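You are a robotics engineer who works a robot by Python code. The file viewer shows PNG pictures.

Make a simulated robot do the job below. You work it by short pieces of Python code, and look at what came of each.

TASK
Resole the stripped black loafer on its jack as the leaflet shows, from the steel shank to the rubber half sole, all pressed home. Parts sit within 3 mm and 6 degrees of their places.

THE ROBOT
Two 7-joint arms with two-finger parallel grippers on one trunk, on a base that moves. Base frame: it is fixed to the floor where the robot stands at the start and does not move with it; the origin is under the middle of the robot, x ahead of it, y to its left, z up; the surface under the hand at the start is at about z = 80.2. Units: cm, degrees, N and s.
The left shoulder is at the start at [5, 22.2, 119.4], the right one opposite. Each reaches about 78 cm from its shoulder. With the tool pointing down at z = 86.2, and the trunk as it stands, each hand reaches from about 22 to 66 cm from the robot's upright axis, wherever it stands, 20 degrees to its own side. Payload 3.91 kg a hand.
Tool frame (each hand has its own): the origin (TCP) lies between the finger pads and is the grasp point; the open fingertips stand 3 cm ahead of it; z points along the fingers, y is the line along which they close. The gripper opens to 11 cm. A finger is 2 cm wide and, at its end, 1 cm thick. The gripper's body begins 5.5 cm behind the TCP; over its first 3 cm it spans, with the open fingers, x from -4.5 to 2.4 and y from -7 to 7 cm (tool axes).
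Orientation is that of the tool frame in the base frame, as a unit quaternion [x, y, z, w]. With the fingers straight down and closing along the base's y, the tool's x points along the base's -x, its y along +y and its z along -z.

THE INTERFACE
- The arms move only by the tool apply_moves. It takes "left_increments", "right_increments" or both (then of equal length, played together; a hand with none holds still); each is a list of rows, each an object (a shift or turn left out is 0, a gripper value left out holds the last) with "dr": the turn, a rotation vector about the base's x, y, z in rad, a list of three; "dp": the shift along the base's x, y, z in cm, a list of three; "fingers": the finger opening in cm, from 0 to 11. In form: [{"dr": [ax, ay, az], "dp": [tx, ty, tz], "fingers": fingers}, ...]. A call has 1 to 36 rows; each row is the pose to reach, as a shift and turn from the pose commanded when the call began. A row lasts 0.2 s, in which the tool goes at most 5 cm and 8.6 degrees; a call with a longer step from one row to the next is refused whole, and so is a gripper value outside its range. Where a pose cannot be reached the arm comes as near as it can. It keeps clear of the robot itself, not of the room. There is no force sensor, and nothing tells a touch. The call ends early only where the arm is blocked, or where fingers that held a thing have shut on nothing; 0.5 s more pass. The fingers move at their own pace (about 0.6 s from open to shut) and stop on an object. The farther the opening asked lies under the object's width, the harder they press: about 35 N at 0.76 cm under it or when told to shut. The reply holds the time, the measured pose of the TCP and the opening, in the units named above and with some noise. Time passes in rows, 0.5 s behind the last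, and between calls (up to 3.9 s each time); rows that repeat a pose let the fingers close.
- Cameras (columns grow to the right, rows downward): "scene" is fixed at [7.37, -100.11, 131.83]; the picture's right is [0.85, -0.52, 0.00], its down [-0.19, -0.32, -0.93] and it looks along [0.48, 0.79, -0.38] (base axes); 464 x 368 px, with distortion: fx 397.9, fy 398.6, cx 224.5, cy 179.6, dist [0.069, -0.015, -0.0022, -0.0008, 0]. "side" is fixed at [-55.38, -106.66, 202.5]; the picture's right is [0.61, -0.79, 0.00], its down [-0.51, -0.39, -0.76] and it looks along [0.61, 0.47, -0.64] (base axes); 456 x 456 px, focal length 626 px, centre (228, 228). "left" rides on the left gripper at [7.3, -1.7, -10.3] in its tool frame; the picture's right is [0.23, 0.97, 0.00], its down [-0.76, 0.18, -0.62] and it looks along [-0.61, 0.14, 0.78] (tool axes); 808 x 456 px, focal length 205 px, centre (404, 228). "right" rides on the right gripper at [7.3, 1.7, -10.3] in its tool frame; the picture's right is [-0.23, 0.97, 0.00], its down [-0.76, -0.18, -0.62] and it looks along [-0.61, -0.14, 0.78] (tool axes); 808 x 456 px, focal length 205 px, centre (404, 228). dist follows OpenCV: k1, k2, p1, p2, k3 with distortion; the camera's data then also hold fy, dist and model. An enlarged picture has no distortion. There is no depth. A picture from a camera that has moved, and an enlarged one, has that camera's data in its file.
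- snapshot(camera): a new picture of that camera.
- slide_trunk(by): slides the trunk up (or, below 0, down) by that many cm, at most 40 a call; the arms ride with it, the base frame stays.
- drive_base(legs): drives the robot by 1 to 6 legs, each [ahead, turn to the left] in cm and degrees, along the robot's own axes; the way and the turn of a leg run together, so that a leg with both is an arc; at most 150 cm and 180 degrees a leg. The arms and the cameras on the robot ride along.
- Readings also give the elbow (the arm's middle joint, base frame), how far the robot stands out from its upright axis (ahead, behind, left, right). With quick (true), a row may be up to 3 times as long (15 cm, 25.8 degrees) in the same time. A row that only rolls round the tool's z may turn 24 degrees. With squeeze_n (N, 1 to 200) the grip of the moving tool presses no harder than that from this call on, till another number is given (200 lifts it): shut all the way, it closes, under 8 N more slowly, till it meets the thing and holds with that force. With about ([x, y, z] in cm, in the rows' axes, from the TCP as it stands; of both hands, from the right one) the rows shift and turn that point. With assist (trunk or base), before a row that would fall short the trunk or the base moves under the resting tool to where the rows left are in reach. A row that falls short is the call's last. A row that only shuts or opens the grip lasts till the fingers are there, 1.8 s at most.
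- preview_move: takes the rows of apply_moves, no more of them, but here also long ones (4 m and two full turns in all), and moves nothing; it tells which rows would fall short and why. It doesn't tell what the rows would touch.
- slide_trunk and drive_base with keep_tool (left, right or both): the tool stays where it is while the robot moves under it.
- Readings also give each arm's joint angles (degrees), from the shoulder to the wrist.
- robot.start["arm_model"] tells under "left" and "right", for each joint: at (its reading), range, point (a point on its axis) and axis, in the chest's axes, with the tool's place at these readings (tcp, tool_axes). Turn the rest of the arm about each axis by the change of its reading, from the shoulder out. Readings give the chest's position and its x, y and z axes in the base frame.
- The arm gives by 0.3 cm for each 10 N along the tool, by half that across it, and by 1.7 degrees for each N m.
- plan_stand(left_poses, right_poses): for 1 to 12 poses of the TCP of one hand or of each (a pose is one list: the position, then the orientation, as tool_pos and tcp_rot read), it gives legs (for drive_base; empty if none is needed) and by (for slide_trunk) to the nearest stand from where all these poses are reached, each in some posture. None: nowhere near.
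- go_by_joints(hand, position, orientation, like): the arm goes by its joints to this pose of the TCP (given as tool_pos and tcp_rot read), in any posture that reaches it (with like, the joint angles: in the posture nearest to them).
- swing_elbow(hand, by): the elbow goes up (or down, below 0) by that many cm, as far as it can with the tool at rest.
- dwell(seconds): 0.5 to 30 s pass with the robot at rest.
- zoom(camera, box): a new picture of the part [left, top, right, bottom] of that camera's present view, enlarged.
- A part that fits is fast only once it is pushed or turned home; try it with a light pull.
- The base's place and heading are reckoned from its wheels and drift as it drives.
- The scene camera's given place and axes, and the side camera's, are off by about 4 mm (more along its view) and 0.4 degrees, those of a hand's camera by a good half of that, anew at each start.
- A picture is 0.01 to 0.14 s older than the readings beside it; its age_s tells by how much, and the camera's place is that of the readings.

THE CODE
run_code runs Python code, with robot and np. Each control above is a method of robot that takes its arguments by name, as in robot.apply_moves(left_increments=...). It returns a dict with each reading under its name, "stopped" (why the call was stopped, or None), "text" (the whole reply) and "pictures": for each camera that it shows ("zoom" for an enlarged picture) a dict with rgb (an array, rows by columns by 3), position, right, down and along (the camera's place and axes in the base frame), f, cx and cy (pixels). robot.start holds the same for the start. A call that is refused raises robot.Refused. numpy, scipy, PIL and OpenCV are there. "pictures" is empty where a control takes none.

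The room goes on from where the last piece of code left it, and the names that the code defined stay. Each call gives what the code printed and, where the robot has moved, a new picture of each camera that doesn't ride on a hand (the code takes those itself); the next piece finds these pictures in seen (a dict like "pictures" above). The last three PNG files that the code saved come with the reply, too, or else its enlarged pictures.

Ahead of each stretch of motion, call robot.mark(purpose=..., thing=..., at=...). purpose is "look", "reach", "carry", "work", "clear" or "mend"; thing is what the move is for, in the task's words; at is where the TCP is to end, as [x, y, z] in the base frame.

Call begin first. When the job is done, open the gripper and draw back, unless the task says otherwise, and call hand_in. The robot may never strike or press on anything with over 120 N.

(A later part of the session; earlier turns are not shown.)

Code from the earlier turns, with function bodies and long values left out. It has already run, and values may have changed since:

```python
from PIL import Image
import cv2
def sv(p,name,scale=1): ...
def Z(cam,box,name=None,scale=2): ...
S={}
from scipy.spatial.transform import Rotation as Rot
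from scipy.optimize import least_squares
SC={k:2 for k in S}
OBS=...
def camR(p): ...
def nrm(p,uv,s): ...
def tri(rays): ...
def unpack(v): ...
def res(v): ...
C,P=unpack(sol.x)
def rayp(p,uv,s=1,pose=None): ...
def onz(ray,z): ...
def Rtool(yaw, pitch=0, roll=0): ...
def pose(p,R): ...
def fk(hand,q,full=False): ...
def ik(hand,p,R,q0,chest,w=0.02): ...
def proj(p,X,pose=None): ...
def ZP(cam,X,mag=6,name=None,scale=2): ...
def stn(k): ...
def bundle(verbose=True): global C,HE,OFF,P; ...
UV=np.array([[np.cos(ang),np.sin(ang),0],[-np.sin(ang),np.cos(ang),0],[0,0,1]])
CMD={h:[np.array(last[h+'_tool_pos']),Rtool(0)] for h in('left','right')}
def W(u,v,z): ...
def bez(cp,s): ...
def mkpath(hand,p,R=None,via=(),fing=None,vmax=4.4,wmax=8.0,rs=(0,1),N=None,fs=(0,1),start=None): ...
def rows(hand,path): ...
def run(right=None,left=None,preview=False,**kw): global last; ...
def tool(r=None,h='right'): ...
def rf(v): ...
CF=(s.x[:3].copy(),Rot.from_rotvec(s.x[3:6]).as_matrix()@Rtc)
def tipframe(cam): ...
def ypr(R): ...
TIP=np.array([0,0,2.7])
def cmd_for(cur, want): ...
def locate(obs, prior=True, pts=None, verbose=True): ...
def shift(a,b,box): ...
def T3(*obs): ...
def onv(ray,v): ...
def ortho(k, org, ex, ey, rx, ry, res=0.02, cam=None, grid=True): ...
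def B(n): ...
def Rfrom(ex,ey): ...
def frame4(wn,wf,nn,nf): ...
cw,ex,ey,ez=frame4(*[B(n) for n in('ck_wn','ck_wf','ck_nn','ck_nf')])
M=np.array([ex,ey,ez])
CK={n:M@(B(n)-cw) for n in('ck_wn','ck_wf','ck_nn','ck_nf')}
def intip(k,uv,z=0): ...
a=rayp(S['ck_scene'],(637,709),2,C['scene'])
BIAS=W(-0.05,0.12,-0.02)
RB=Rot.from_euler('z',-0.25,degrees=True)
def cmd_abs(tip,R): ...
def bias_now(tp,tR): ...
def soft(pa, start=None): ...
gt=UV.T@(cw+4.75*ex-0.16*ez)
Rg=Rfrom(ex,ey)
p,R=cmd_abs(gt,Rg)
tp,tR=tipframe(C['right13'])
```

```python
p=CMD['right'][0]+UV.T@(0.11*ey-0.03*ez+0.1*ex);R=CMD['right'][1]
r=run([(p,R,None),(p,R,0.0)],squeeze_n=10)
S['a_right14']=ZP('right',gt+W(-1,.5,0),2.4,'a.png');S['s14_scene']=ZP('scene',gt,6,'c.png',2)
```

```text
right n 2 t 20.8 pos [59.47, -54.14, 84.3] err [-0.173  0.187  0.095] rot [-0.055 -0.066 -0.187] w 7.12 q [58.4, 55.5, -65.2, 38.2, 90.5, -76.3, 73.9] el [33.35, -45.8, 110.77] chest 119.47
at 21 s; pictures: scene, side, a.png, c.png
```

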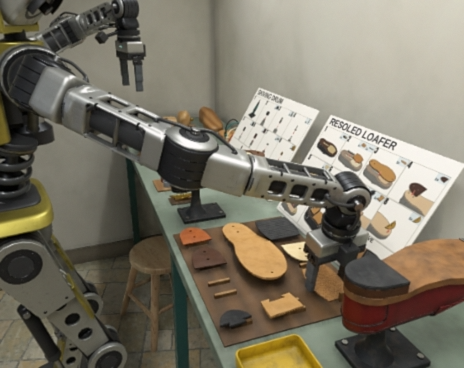

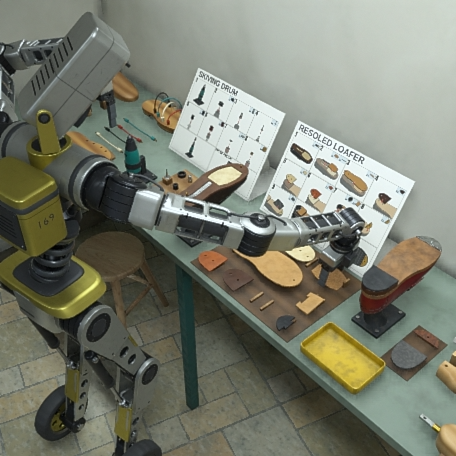

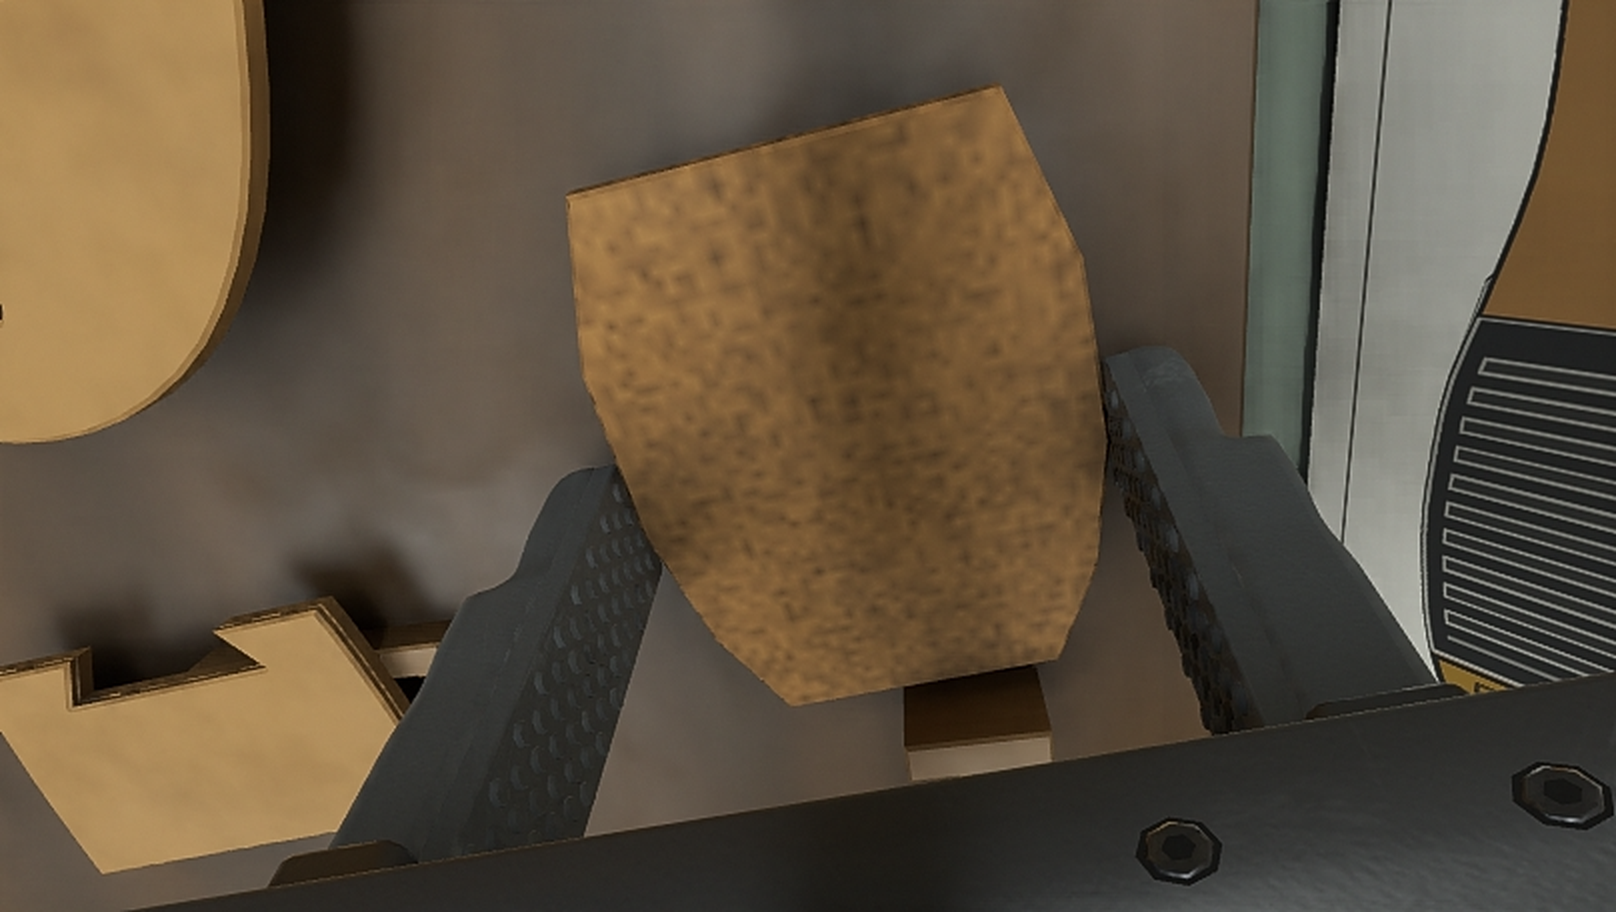

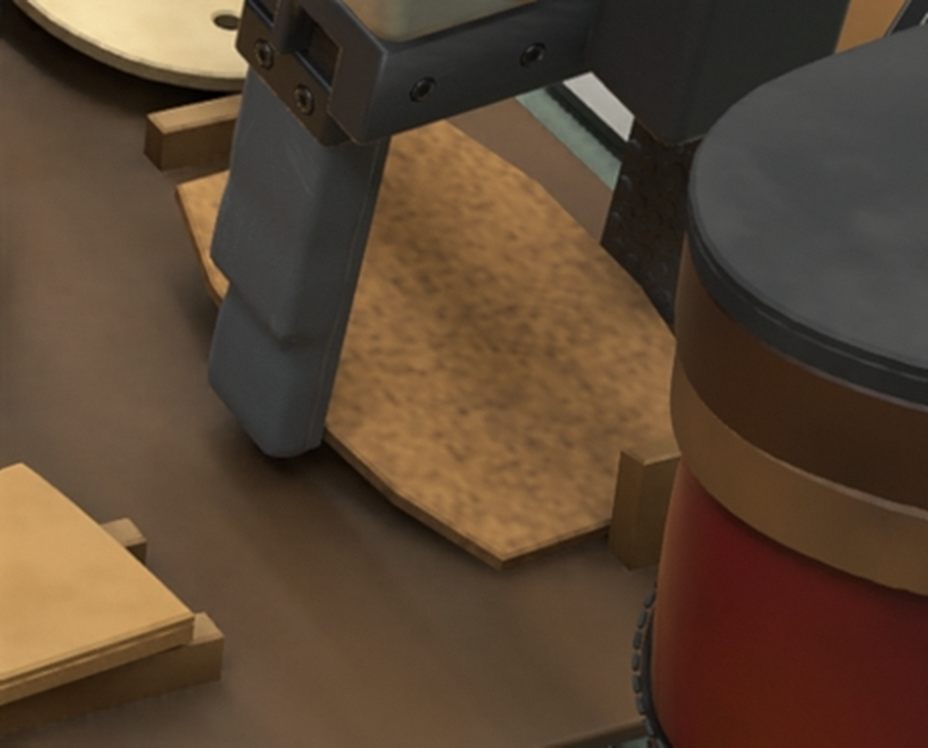

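```python
RF=Rot.from_quat([0,1,0,0])
def inhand(model,obs,R0=None,lev=1.0):
    R0=R0 or RF
    L=[(model[n],nrm(S[k],(uv[0]+.5,uv[1]+.5),SC.get(k,2)),S[k]['f'],n) for k,d in obs.items() for n,uv in d.items()]
    def f(v):
        R=R0*Rot.from_rotvec(v[3:]);r=[]
        for X,x,ff,n in L:
            q=CF[1].T@(R.apply(X)+v[:3]-CF[0]); r+=list((q[:2]/q[2]-x)*ff/np.hypot(.45,.012*ff/np.linalg.norm(q)))
        return np.r_[r,v[3:5]/np.radians(lev)]
    s=least_squares(f,np.r_[-R0.apply(np.mean([l[0] for l in L],0)),0,0,0],loss='soft_l1')
    R=R0*Rot.from_rotvec(s.x[3:])
    print('tip in part',R.inv().apply(-s.x[:3]),'rot',np.degrees(s.x[3:]),'res',{l[3]:round(float(np.hypot(*s.fun[2*i:2*i+2])),1) for i,l in enumerate(L)})
    return s.x[:3],R
def tip_for(ih,org,yaw=0):
    # part frame at org (bench axes) with that yaw -> tip pose
    Rw=Rot.from_euler('z',-11.4+yaw,degrees=True); Rt=Rw*ih[1].inv()
    return UV.T@np.array(org,float)-Rt.apply(ih[0]),Rt
ih=inhand(CK,{'a_right14':dict(ck_wn=(567,197),ck_wf=(1002,88),ck_nn=(792,706),ck_nf=(1058,659))})
ro,rex,rey,rez=frame4(*[B(n) for n in('cr_br','cr_bl','cr_fr','cr_fl')]); print(ro,rex,(B('cr_fr')+B('cr_fl'))/2)
rc=np.mean([B(n) for n in('cr_br','cr_bl','cr_fr','cr_fl')],0); print(rc)
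tt,tRr=tip_for(ih,rc+[-4.47,0,0.18],-0.25); print(UV@tt,ypr(tRr))
g,R=cmd_abs(tt,tRr); hov=g+[0,0,1.6]
p0,R0_=CMD['right']
up=[(p0+W(0,.12,.6),R0_,None),(p0+W(0,.5,2.6),R0_,None)]
pa=up+soft(mkpath('right',hov,R,via=[up[1][0]+W(0,1.5,12),up[1][0]+W(-2,5,23),hov+W(0,-5,7)],rs=(.05,.92),start=up[1][:2]))
robot.mark(purpose='carry',thing='cork filler',at=[float(x) for x in g])
r=run(pa)
S['a_right15']=ZP('right',W(62,-1,97),1.8,'a.png');S['a_left15']=ZP('left',W(65,-1,97),4.5,'b.png');S['s15_scene']=ZP('scene',W(65,-1,97),6,'c.png',2)
```

```text
tip in part [ 4.701 -0.011 -0.23 ] rot [-0.58   0.352 -0.479] res {'ck_wn': 0.3, 'ck_wf': 0.4, 'ck_nn': 0.0, 'ck_nf': 0.3}
[60.415 -1.185 96.693] [ 1.    -0.01  -0.002] [69.602 -1.21  96.671]
[65.008 -1.197 96.682]
[65.24  -1.228 96.633] [-11.173   0.355   0.578]
right n 18 t 24.8 pos [63.64, -14.13, 100.97] err [-0.073  0.12   0.018] rot [ 0.131 -0.177 -0.329] w 7.11 q [79.9, 29.1, -73.5, 82.1, 79.5, -99.3, 61.9] el [43.86, -35.38, 115.48] chest 119.49
at 25 s; pictures: scene, side, a.png, b.png, c.png
```

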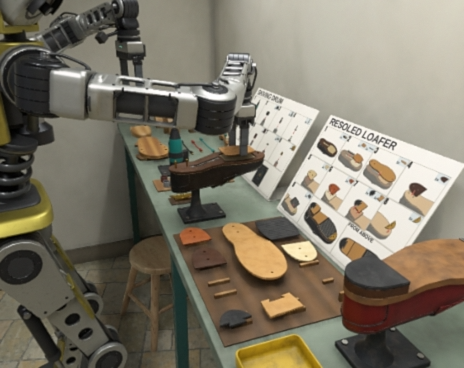

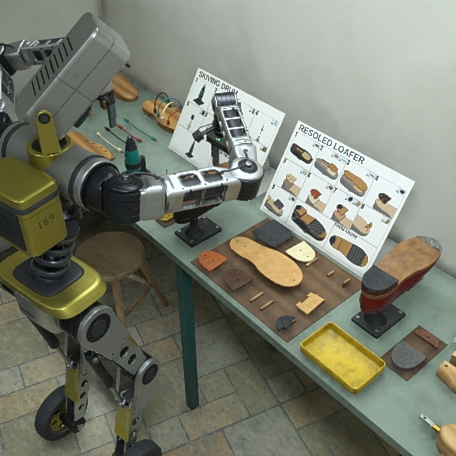

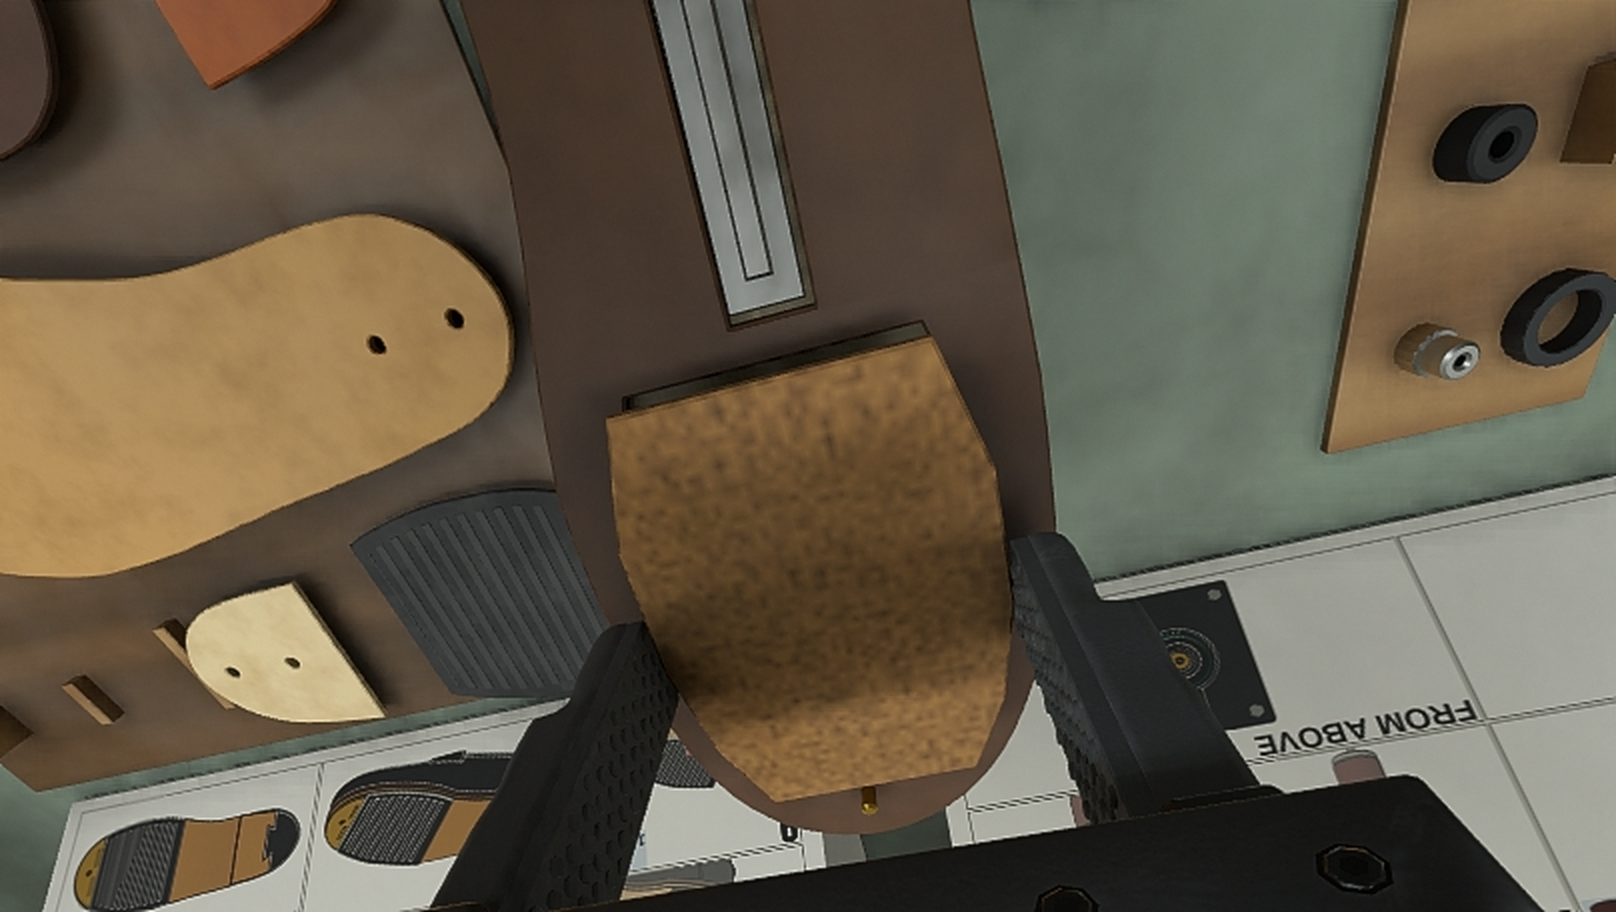

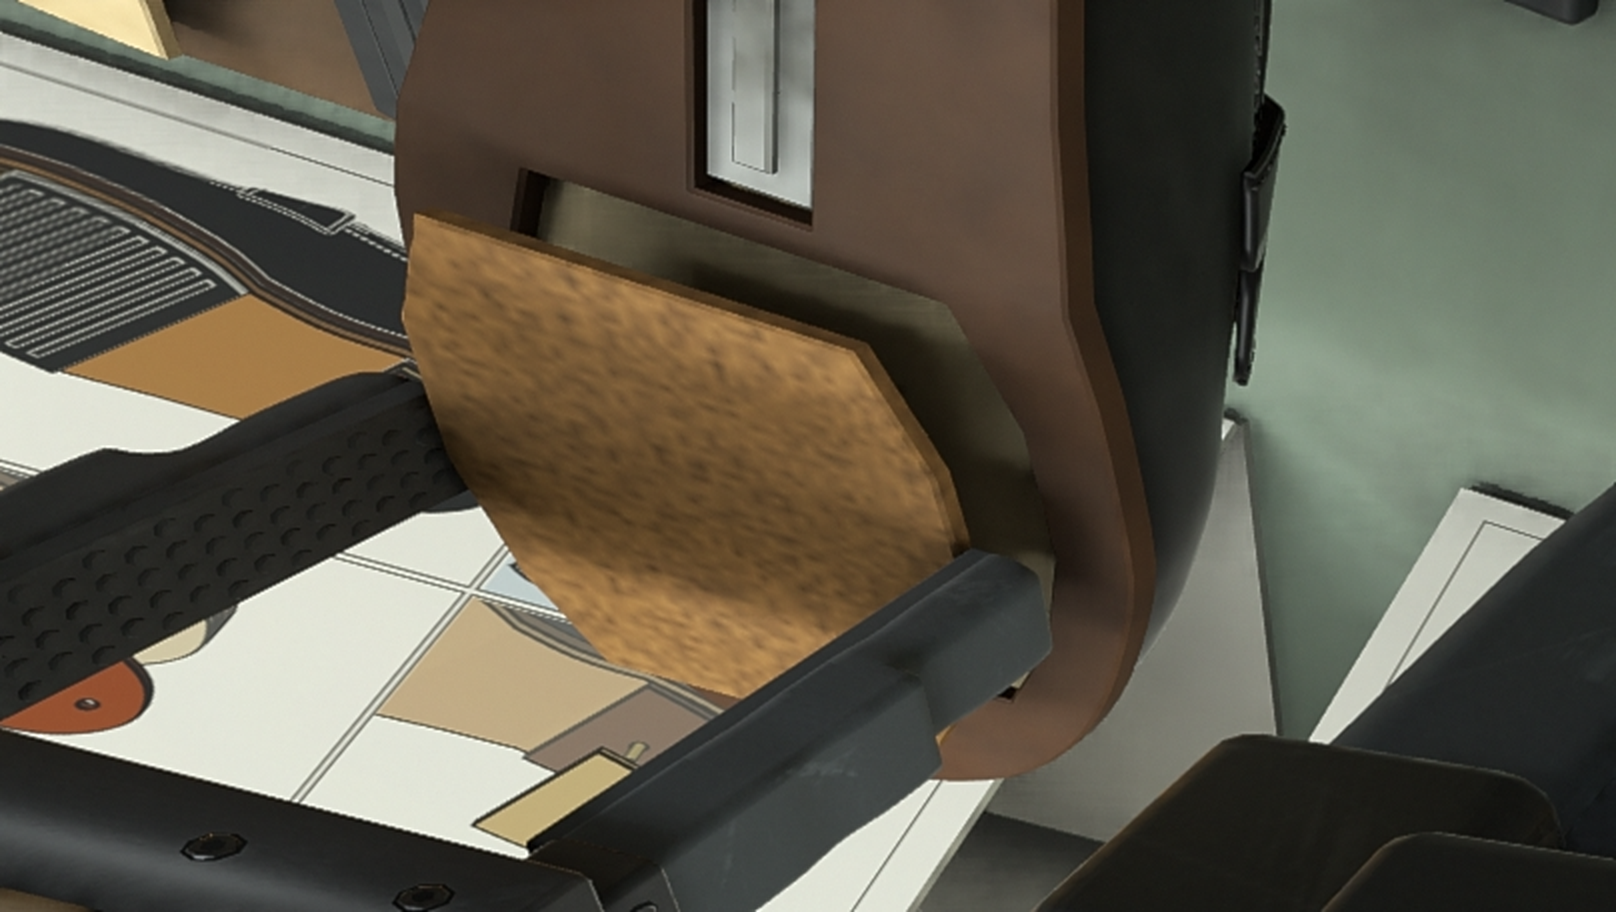

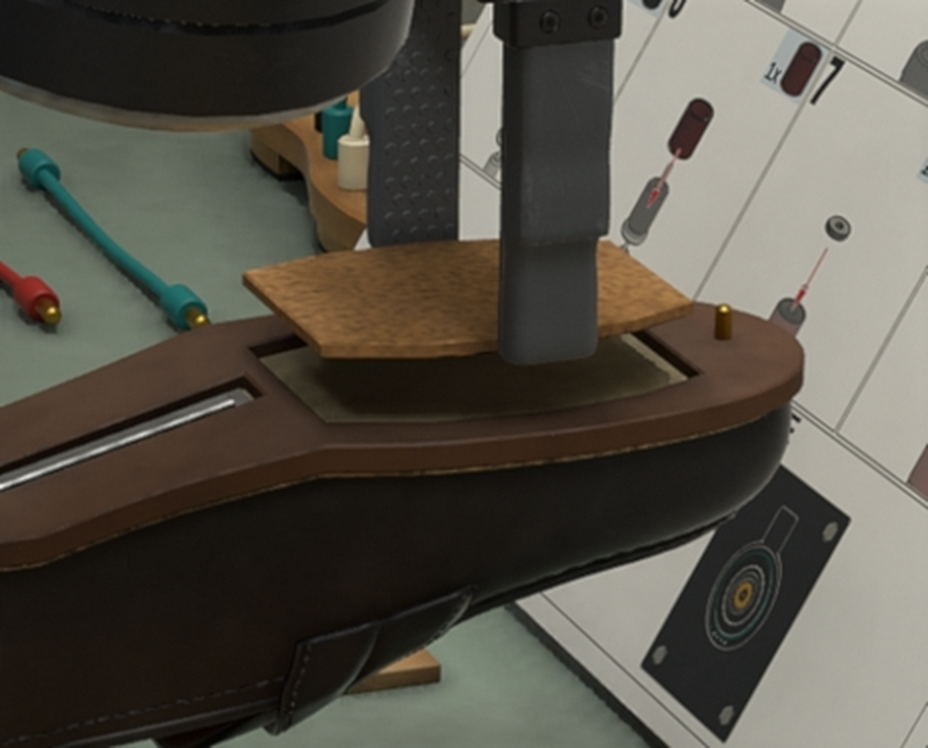

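```python
C['right15']=locate({'a_right15':dict(sr_tr=(728,332),sr_tl=(819,306),cr_br=(622,397),cr_bl=(924,319),p3t=(869,809),os_h1=(454,318),os_h2=(376,344),cr_h1=(232,672),cr_h2=(292,662),or_cf=(210,88),hs_rn=(350,546))})
C['left15']=locate({'a_left15':dict(sr_tr=(687,189),sr_tl=(812,231),cr_br=(519,166),cr_bl=(947,304),cr_fl=(1012,702))})
print(C['left15'][0]-C['left7'][0],np.degrees(Rot.from_matrix(C['left15'][1]@C['left7'][1].T).as_rotvec()))
q={}
q['ck_wn']=T3(('a_right15',(607,420)),('a_left15',(414,216)),('s15_scene',(321,349)))
q['ck_wf']=T3(('a_right15',(933,338)),('a_left15',(852,351)),('s15_scene',(244,272)))
q['ck_nn']=T3(('a_right15',(776,803)),('s15_scene',(693,301)))
q['ck_nf']=T3(('a_right15',(976,766)),('s15_scene',(611,240)))
for n in q: print(n,*q[n])
print(np.mean([q[n][0] for n in q],0),rc)
ih=inhand(CK,{'a_right15':dict(ck_wn=(607,420),ck_wf=(933,338),ck_nn=(776,803),ck_nf=(976,766))})
tp,tR=tipframe(C['right15']); print(UV@tp,ypr(tR)); bias_now(tp,tR)
for n in CK: print(n,UV@(tp+tR.apply(ih[1].apply(CK[n])+ih[0])))
for n in('cr_br','cr_bl','cr_fr','cr_fl'): print(n,B(n))
```

```text
loc d [-0.003 -0.062  0.043] [ 0.049  0.042 -0.069] res {'sr_tr': 2.2, 'sr_tl': 1.1, 'cr_br': 1.5, 'cr_bl': 2.0, 'p3t': 1.8, 'os_h1': 0.7, 'os_h2': 0.5, 'cr_h1': 0.2, 'cr_h2': 0.6, 'or_cf': 0.9, 'hs_rn': 0.7}
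loc d [-0.022 -0.155 -0.05 ] [0.031 0.008 0.099] res {'sr_tr': 0.4, 'sr_tl': 0.9, 'cr_br': 2.5, 'cr_bl': 1.3, 'cr_fl': 0.5}
[ 0.016 -0.102 -0.094] [ 0.024 -0.065  0.044]
ck_wn [60.353 -3.819 98.4  ] [0.01  0.053 0.061]
ck_wf [60.374  1.577 98.465] [0.017 0.027 0.019]
ck_nn [69.305 -3.557 98.427] [0.017 0.017]
ck_nf [69.308  1.211 98.433] [0.006 0.006]
[64.835 -1.147 98.431] [65.008 -1.197 96.682]
tip in part [ 4.7   -0.01  -0.235] rot [-0.979  0.165 -0.424] res {'ck_wn': 0.0, 'ck_wf': 0.1, 'ck_nn': 0.3, 'ck_nf': 0.3}
[65.083 -1.161 98.173] [-11.3     0.371   0.659]
bias [-0.207  0.187 -0.079] [ 0.08  -0.016 -0.377]
ck_wn [60.357 -3.82  98.414]
ck_wf [60.407  1.574 98.369]
ck_nn [69.317 -3.556 98.429]
ck_nf [69.325  1.212 98.418]
cr_br [60.393 -3.941 96.704]
cr_bl [60.437  1.571 96.683]
cr_fr [69.573 -3.658 96.681]
cr_fl [69.631  1.239 96.662]
at 25 s; pictures: none, as the robot has not moved
```

```python
p=CMD['right'][0]+W(0.16,-0.05,-1.38)
r=run(soft(mkpath('right',p,N=2)))
S['a_right16']=ZP('right',W(63,-1,97),2.4,'a.png');S['a_left16']=ZP('left',W(65,-1,97),4.5,'b.png');S['s16_scene']=ZP('scene',W(65,-1,97),6,'c.png',2)
```

```text
right n 3 t 25.8 pos [63.73, -14.11, 99.55] err [-0.13   0.221 -0.022] rot [ 0.37  -0.084 -0.328] w 7.11 q [78.5, 29.2, -73.9, 81.9, 78.5, -97.9, 61.5] el [43.93, -34.93, 114.5] chest 119.49
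at 26 s; pictures: scene, side, a.png, b.png, c.png
```

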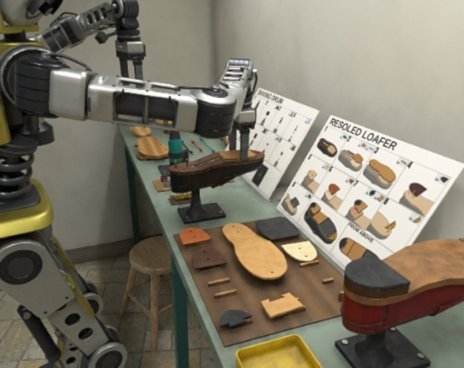

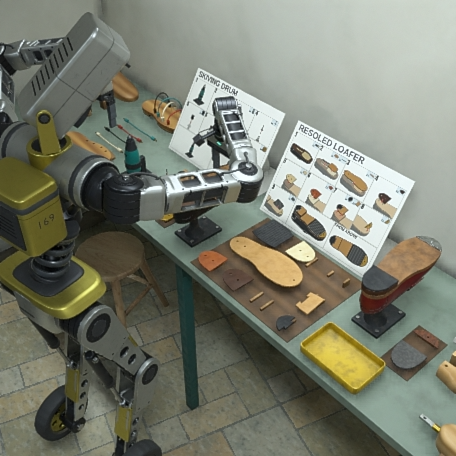

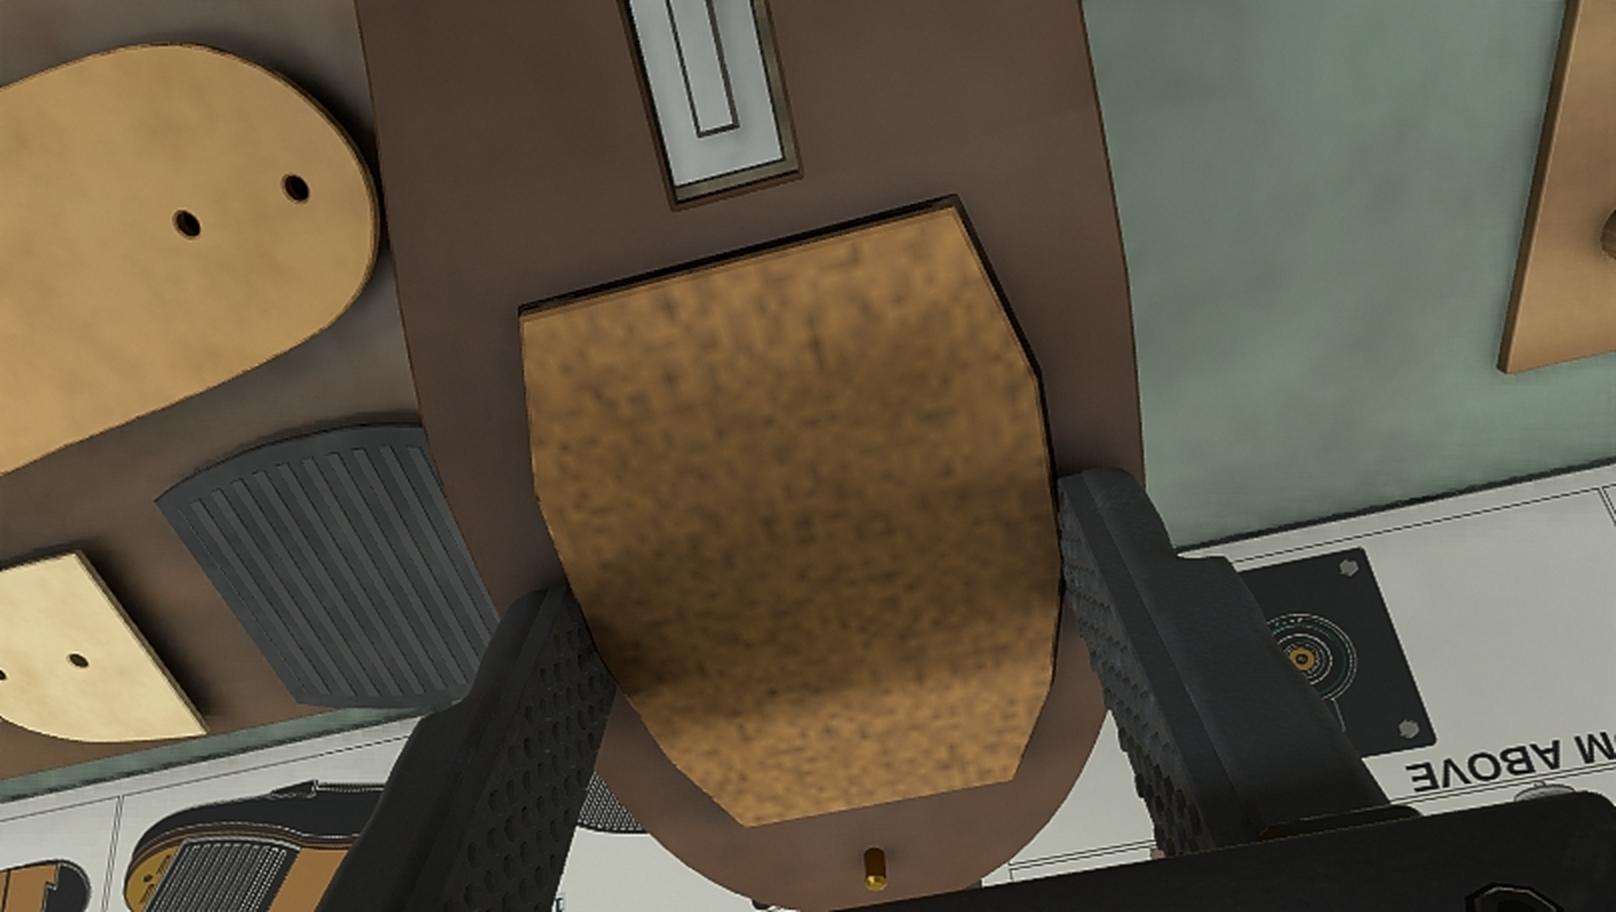

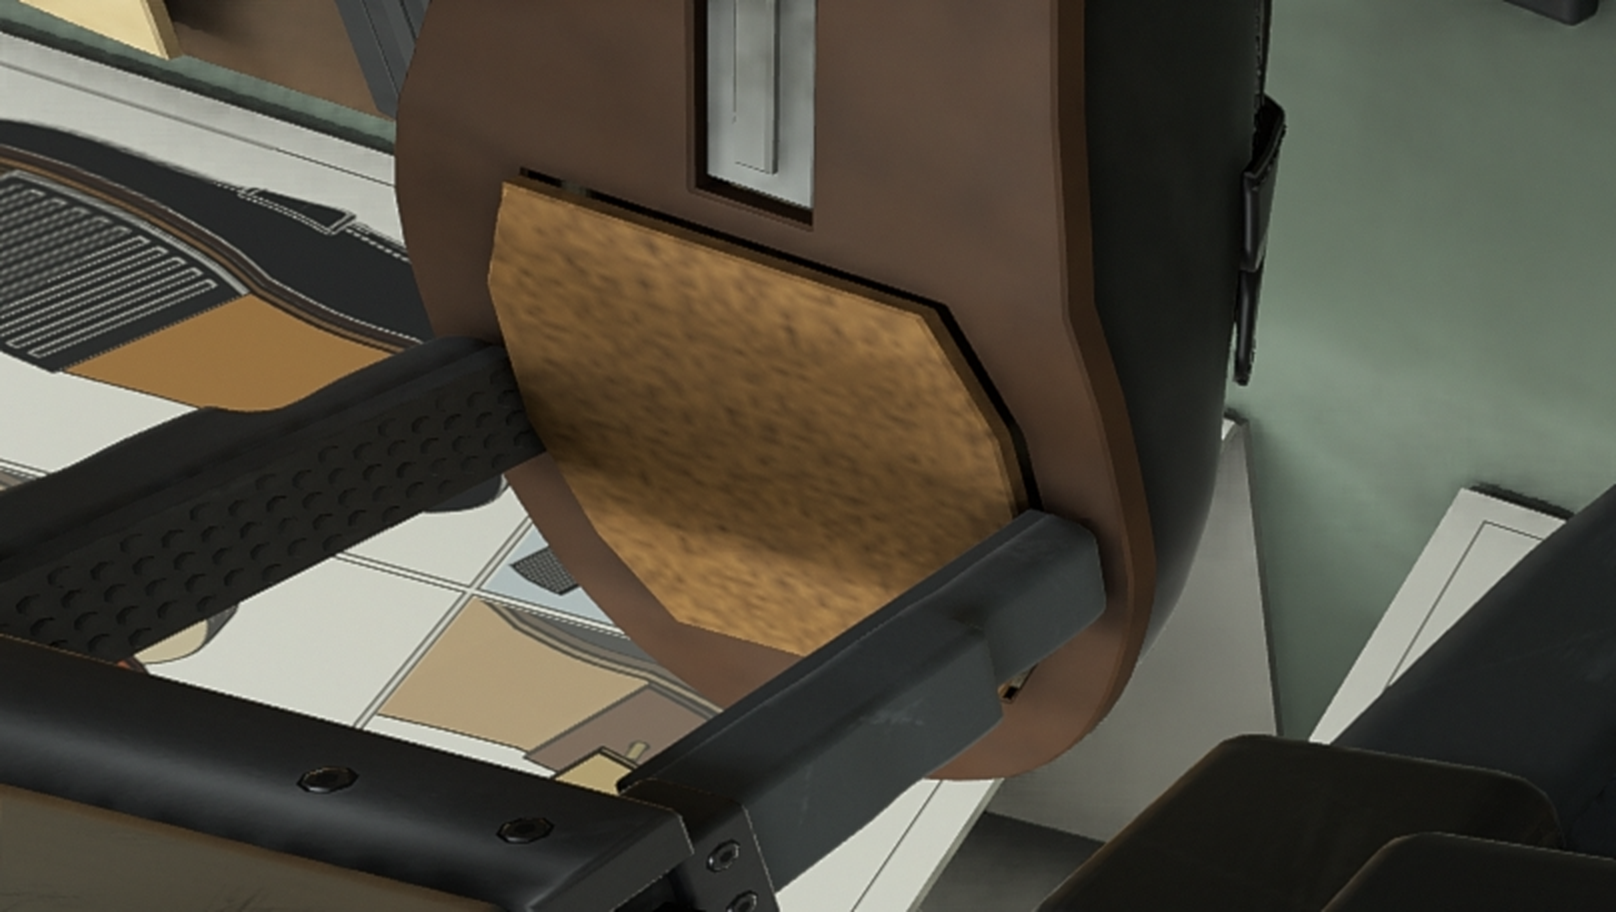

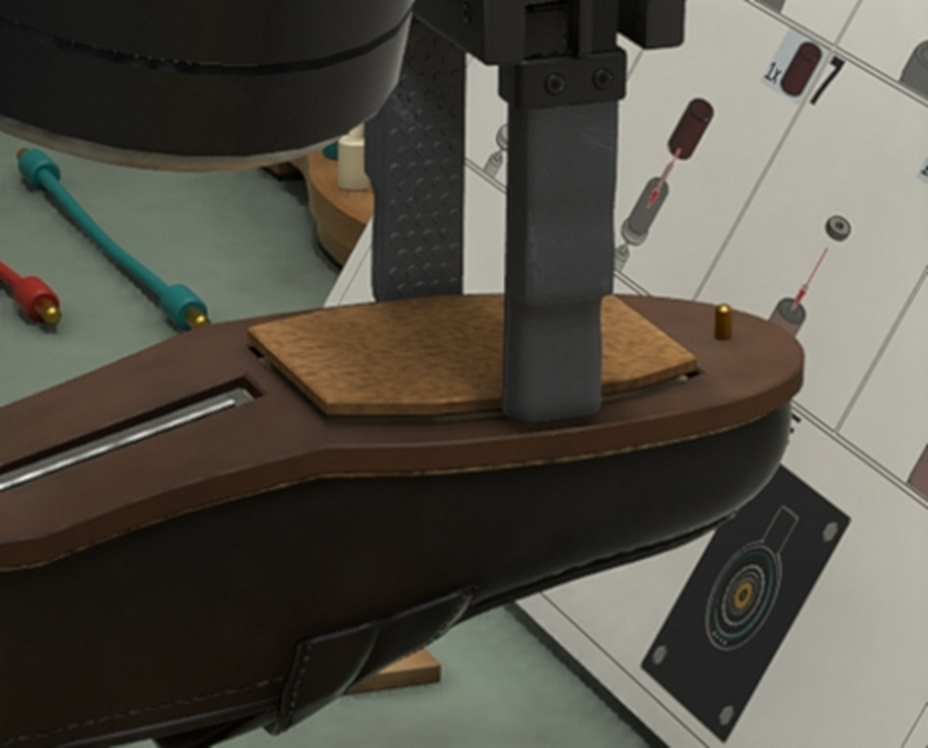

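```python
C['right16']=locate({'a_right16':dict(sr_tr=(673,212),sr_tl=(804,177),cr_br=(517,305),cr_bl=(957,192),p3t=(876,884),os_h1=(295,187),os_h2=(186,224),cr_h2=(77,660),hs_rn=(155,501))})
C['left16']=C['left15']
tp,tR=tipframe(C['right16']); print(UV@tp,ypr(tR)); bias_now(tp,tR)
X=[UV@(tp+tR.apply(ih[1].apply(CK[n])+ih[0])) for n in CK]; print(np.array(X),np.mean(X,0))
print(*T3(('a_left16',(503,185)),('s16_scene',(327,404))));print(*T3(('a_left16',(921,319)),('s16_scene',(248,327))));print(*T3(('a_left16',(677,622)),('s16_scene',(697,356))))
```

```text
loc d [-0.068  0.007  0.046] [ 0.01   0.044 -0.118] res {'sr_tr': 2.1, 'sr_tl': 0.6, 'cr_br': 3.5, 'cr_bl': 3.4, 'p3t': 1.0, 'os_h1': 0.5, 'os_h2': 0.8, 'cr_h2': 0.4, 'hs_rn': 0.7}
[65.172 -1.214 96.857] [-11.235   0.314   0.707]
bias [-0.278  0.185 -0.015] [ 0.129  0.042 -0.312]
[[60.45  -3.879 97.1  ]
 [60.494  1.515 97.06 ]
 [69.41  -3.604 97.107]
 [69.412  1.163 97.099]] [64.941 -1.201 97.091]
[60.455 -3.862 97.109] [0.029 0.029]
[60.463  1.555 97.164] [0.003 0.003]
[69.408 -3.611 97.108] [0.009 0.009]
at 26 s; pictures: none, as the robot has not moved
```

```python
p=CMD['right'][0]+W(0.07,0.0,-0.1);R=CMD['right'][1]
r=run([(p,R,None),(p,R,None),(p,R,7.8)])
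S['a_right17']=ZP('right',W(63,-1,97),2.4,'a.png');S['s17_scene']=ZP('scene',W(65,-1,97),6,'c.png',2)
```

```text
right n 3 t 26.7 pos [63.78, -14.21, 99.55] err [-0.149  0.135  0.078] rot [ 0.017 -0.165 -0.444] w 7.8 q [78.5, 29.0, -74.0, 81.6, 78.4, -97.9, 61.3] el [43.55, -35.07, 114.69] chest 119.49
at 27 s; pictures: scene, side, a.png, c.png
```

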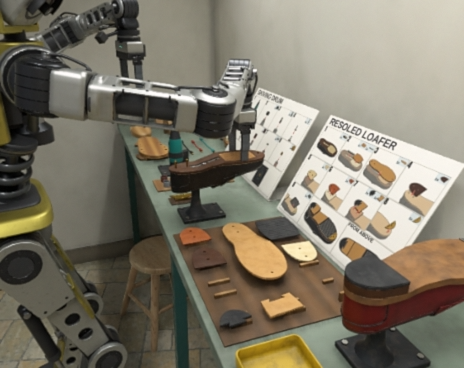

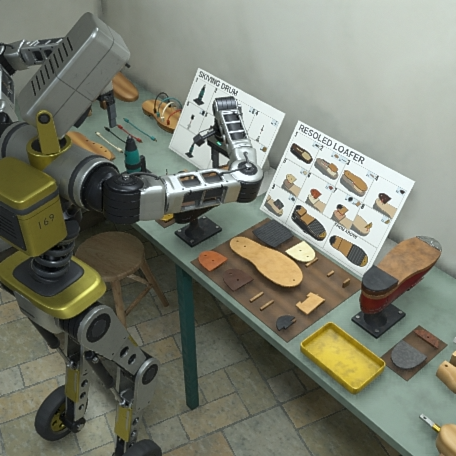

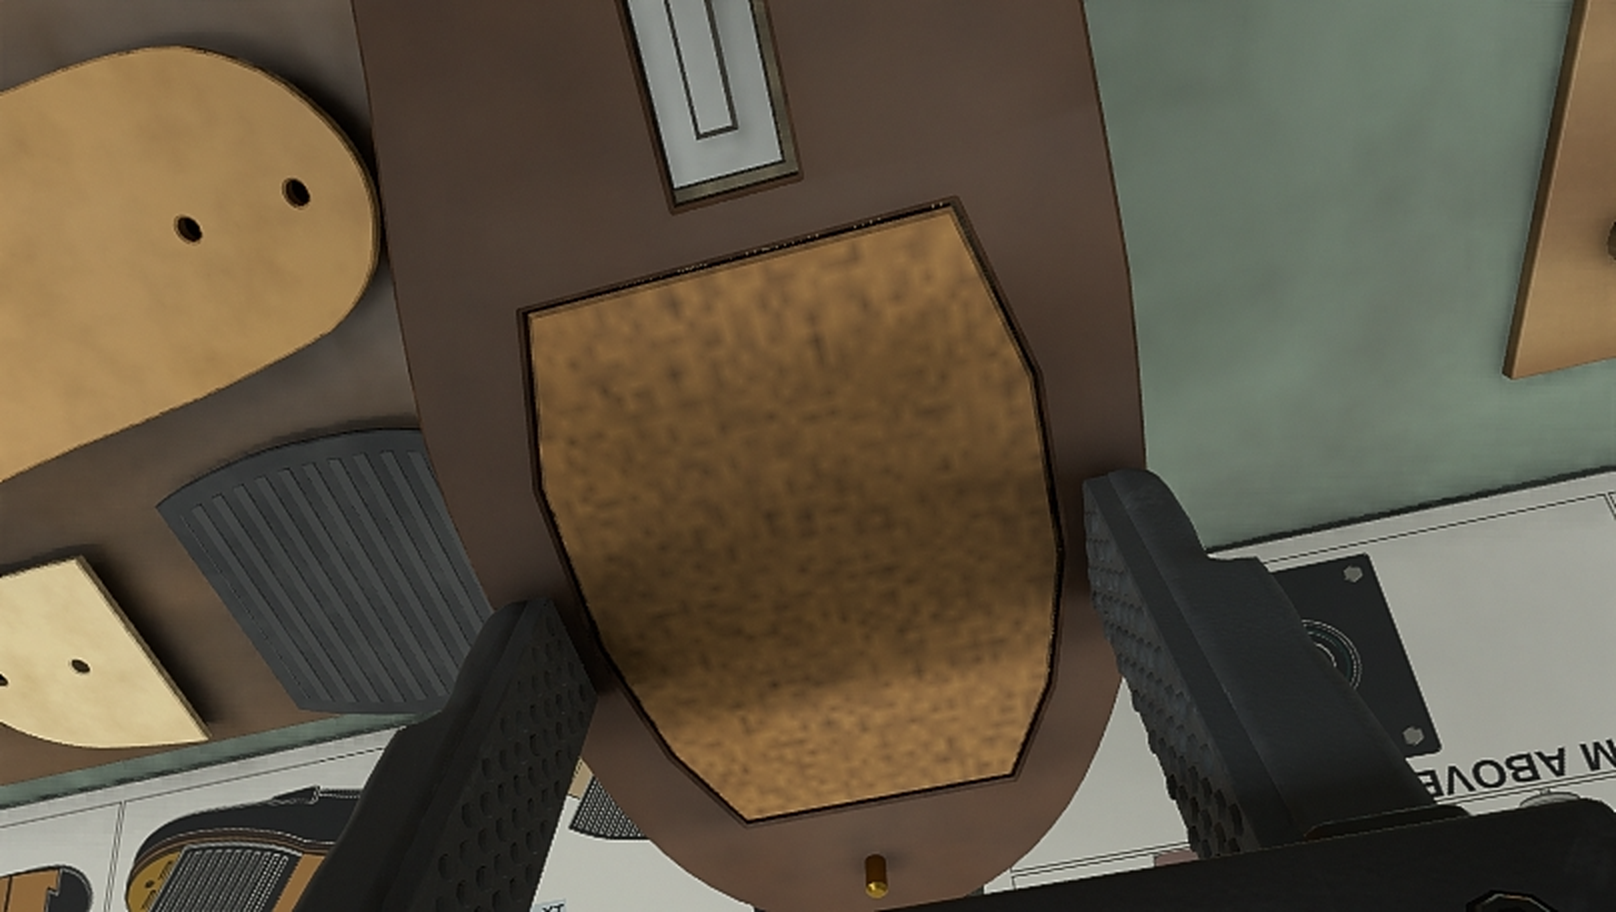

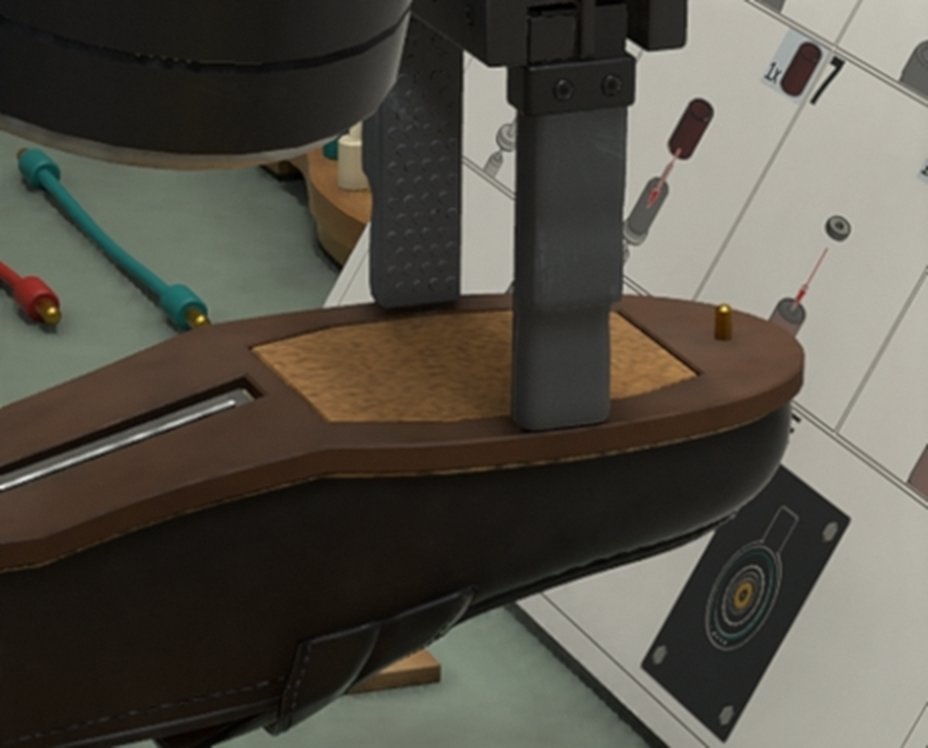

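```python
p0,R=CMD['right']; R2=RB.inv()*Rtool(-11.4)
robot.mark(purpose='work',thing='cork filler',at=[float(x) for x in p0+W(-.2,0,-.1)])
r=run([(p0+W(0,0,.5),R,7.8),(p0+W(-.1,0,.7),R2,3.0),(p0+W(-.2,0,.5),R2,3.0),(p0+W(-.2,0,.1),R2,3.0),(p0+W(-.2,0,-.4),R2,3.0),(p0+W(-.2,0,-.95),R2,3.0),(p0+W(-.2,0,-1.4),R2,3.0)],squeeze_n=35)
S['s18_scene']=ZP('scene',W(65,-1,97),6,'c.png',2)
print(shift(S['s17_scene'],S['s18_scene'],(160,170,200,200)))
h1,h2,h3=B('os_h1'),B('os_h2'),B('os_h3'); pg=[B('p1t'),B('p2t'),B('p3t')]
def fit2(A,Bq):
    A=np.array(A)[:,:2];Bq=np.array(Bq)[:,:2];a=A-A.mean(0);b=Bq-Bq.mean(0)
    th=np.arctan2((a[:,0]*b[:,1]-a[:,1]*b[:,0]).sum(),(a*b).sum());R=np.array([[np.cos(th),-np.sin(th)],[np.sin(th),np.cos(th)]])
    t=Bq.mean(0)-R@A.mean(0); return np.degrees(th),R,t,(A@R.T+t-Bq)
th,R2d,t2d,e=fit2(pg,[h1,h2,h3]); print(th,e,h1,h2,h3,pg)
def prof(u): return np.clip((u-53.55)/(60.0-53.55),0,1)*1.58
def ortho_f(k,fn,rx,ry,res=0.02,cam=None):
    xs=np.arange(rx[0],rx[1],res)+res/2; ys=np.arange(ry[1],ry[0],-res)-res/2
    U,V=np.meshgrid(xs,ys); X=fn(U.ravel(),V.ravel())
    uv=proj(S[k],X@UV,cam or C[stn(k)]).reshape(len(ys),len(xs),2).astype(np.float32)-.5
    im=cv2.remap(S[k]['rgb'],uv[...,0],uv[...,1],cv2.INTER_CUBIC)
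    for a in range(int(np.ceil(rx[0])),int(rx[1])+1):
        cv2.putText(im,str(a),(int((a-rx[0])/res)-9,12),0,.4,(0,255,255))
        for b in range(int(np.ceil(ry[0])),int(np.floor(ry[1]))+1):
            cv2.circle(im,(int(round((a-rx[0])/res)),int(round((ry[1]-b)/res))),1,(0,255,255),-1)
    for b in range(int(np.ceil(ry[0])),int(np.floor(ry[1]))+1): cv2.putText(im,str(b),(2,int((ry[1]-b)/res)+4),0,.4,(0,255,255))
    return im
fo_=lambda u,v:np.c_[np.c_[u,v]@R2d.T+t2d,h1[2]+prof(u)]
fs_=lambda u,v:np.c_[u,v,95.14+prof(u)]
Image.fromarray(np.vstack([ortho_f('ck_right',fo_,(44,74),(-8,6)),np.maximum(ortho_f('a_left2',fs_,(44,74),(-8,6)),ortho_f('b_left2',fs_,(44,74),(-8,6)))])).save('a.png')
```

```text
right n 7 t 28.3 pos [63.64, -14.2, 99.44] err [-0.093  0.105  1.368] rot [ 0.058 -0.581 -0.1  ] w 3.02 q [78.2, 28.6, -74.0, 81.3, 77.8, -98.2, 61.4] el [43.89, -34.79, 114.59] chest 119.4
[-0.14   0.305]
-89.96519137111915 [[ 0.015 -0.007]
 [-0.017  0.001]
 [ 0.002  0.006]] [ 59.319 -13.12   82.048] [ 59.441 -16.22   82.033] [ 58.929 -36.403  83.627] [array([47.718, -1.146, 97.149]), array([50.811, -1.057, 97.157]), array([70.988, -1.563, 97.504])]
at 28 s; pictures: scene, side, c.png, a.png
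```

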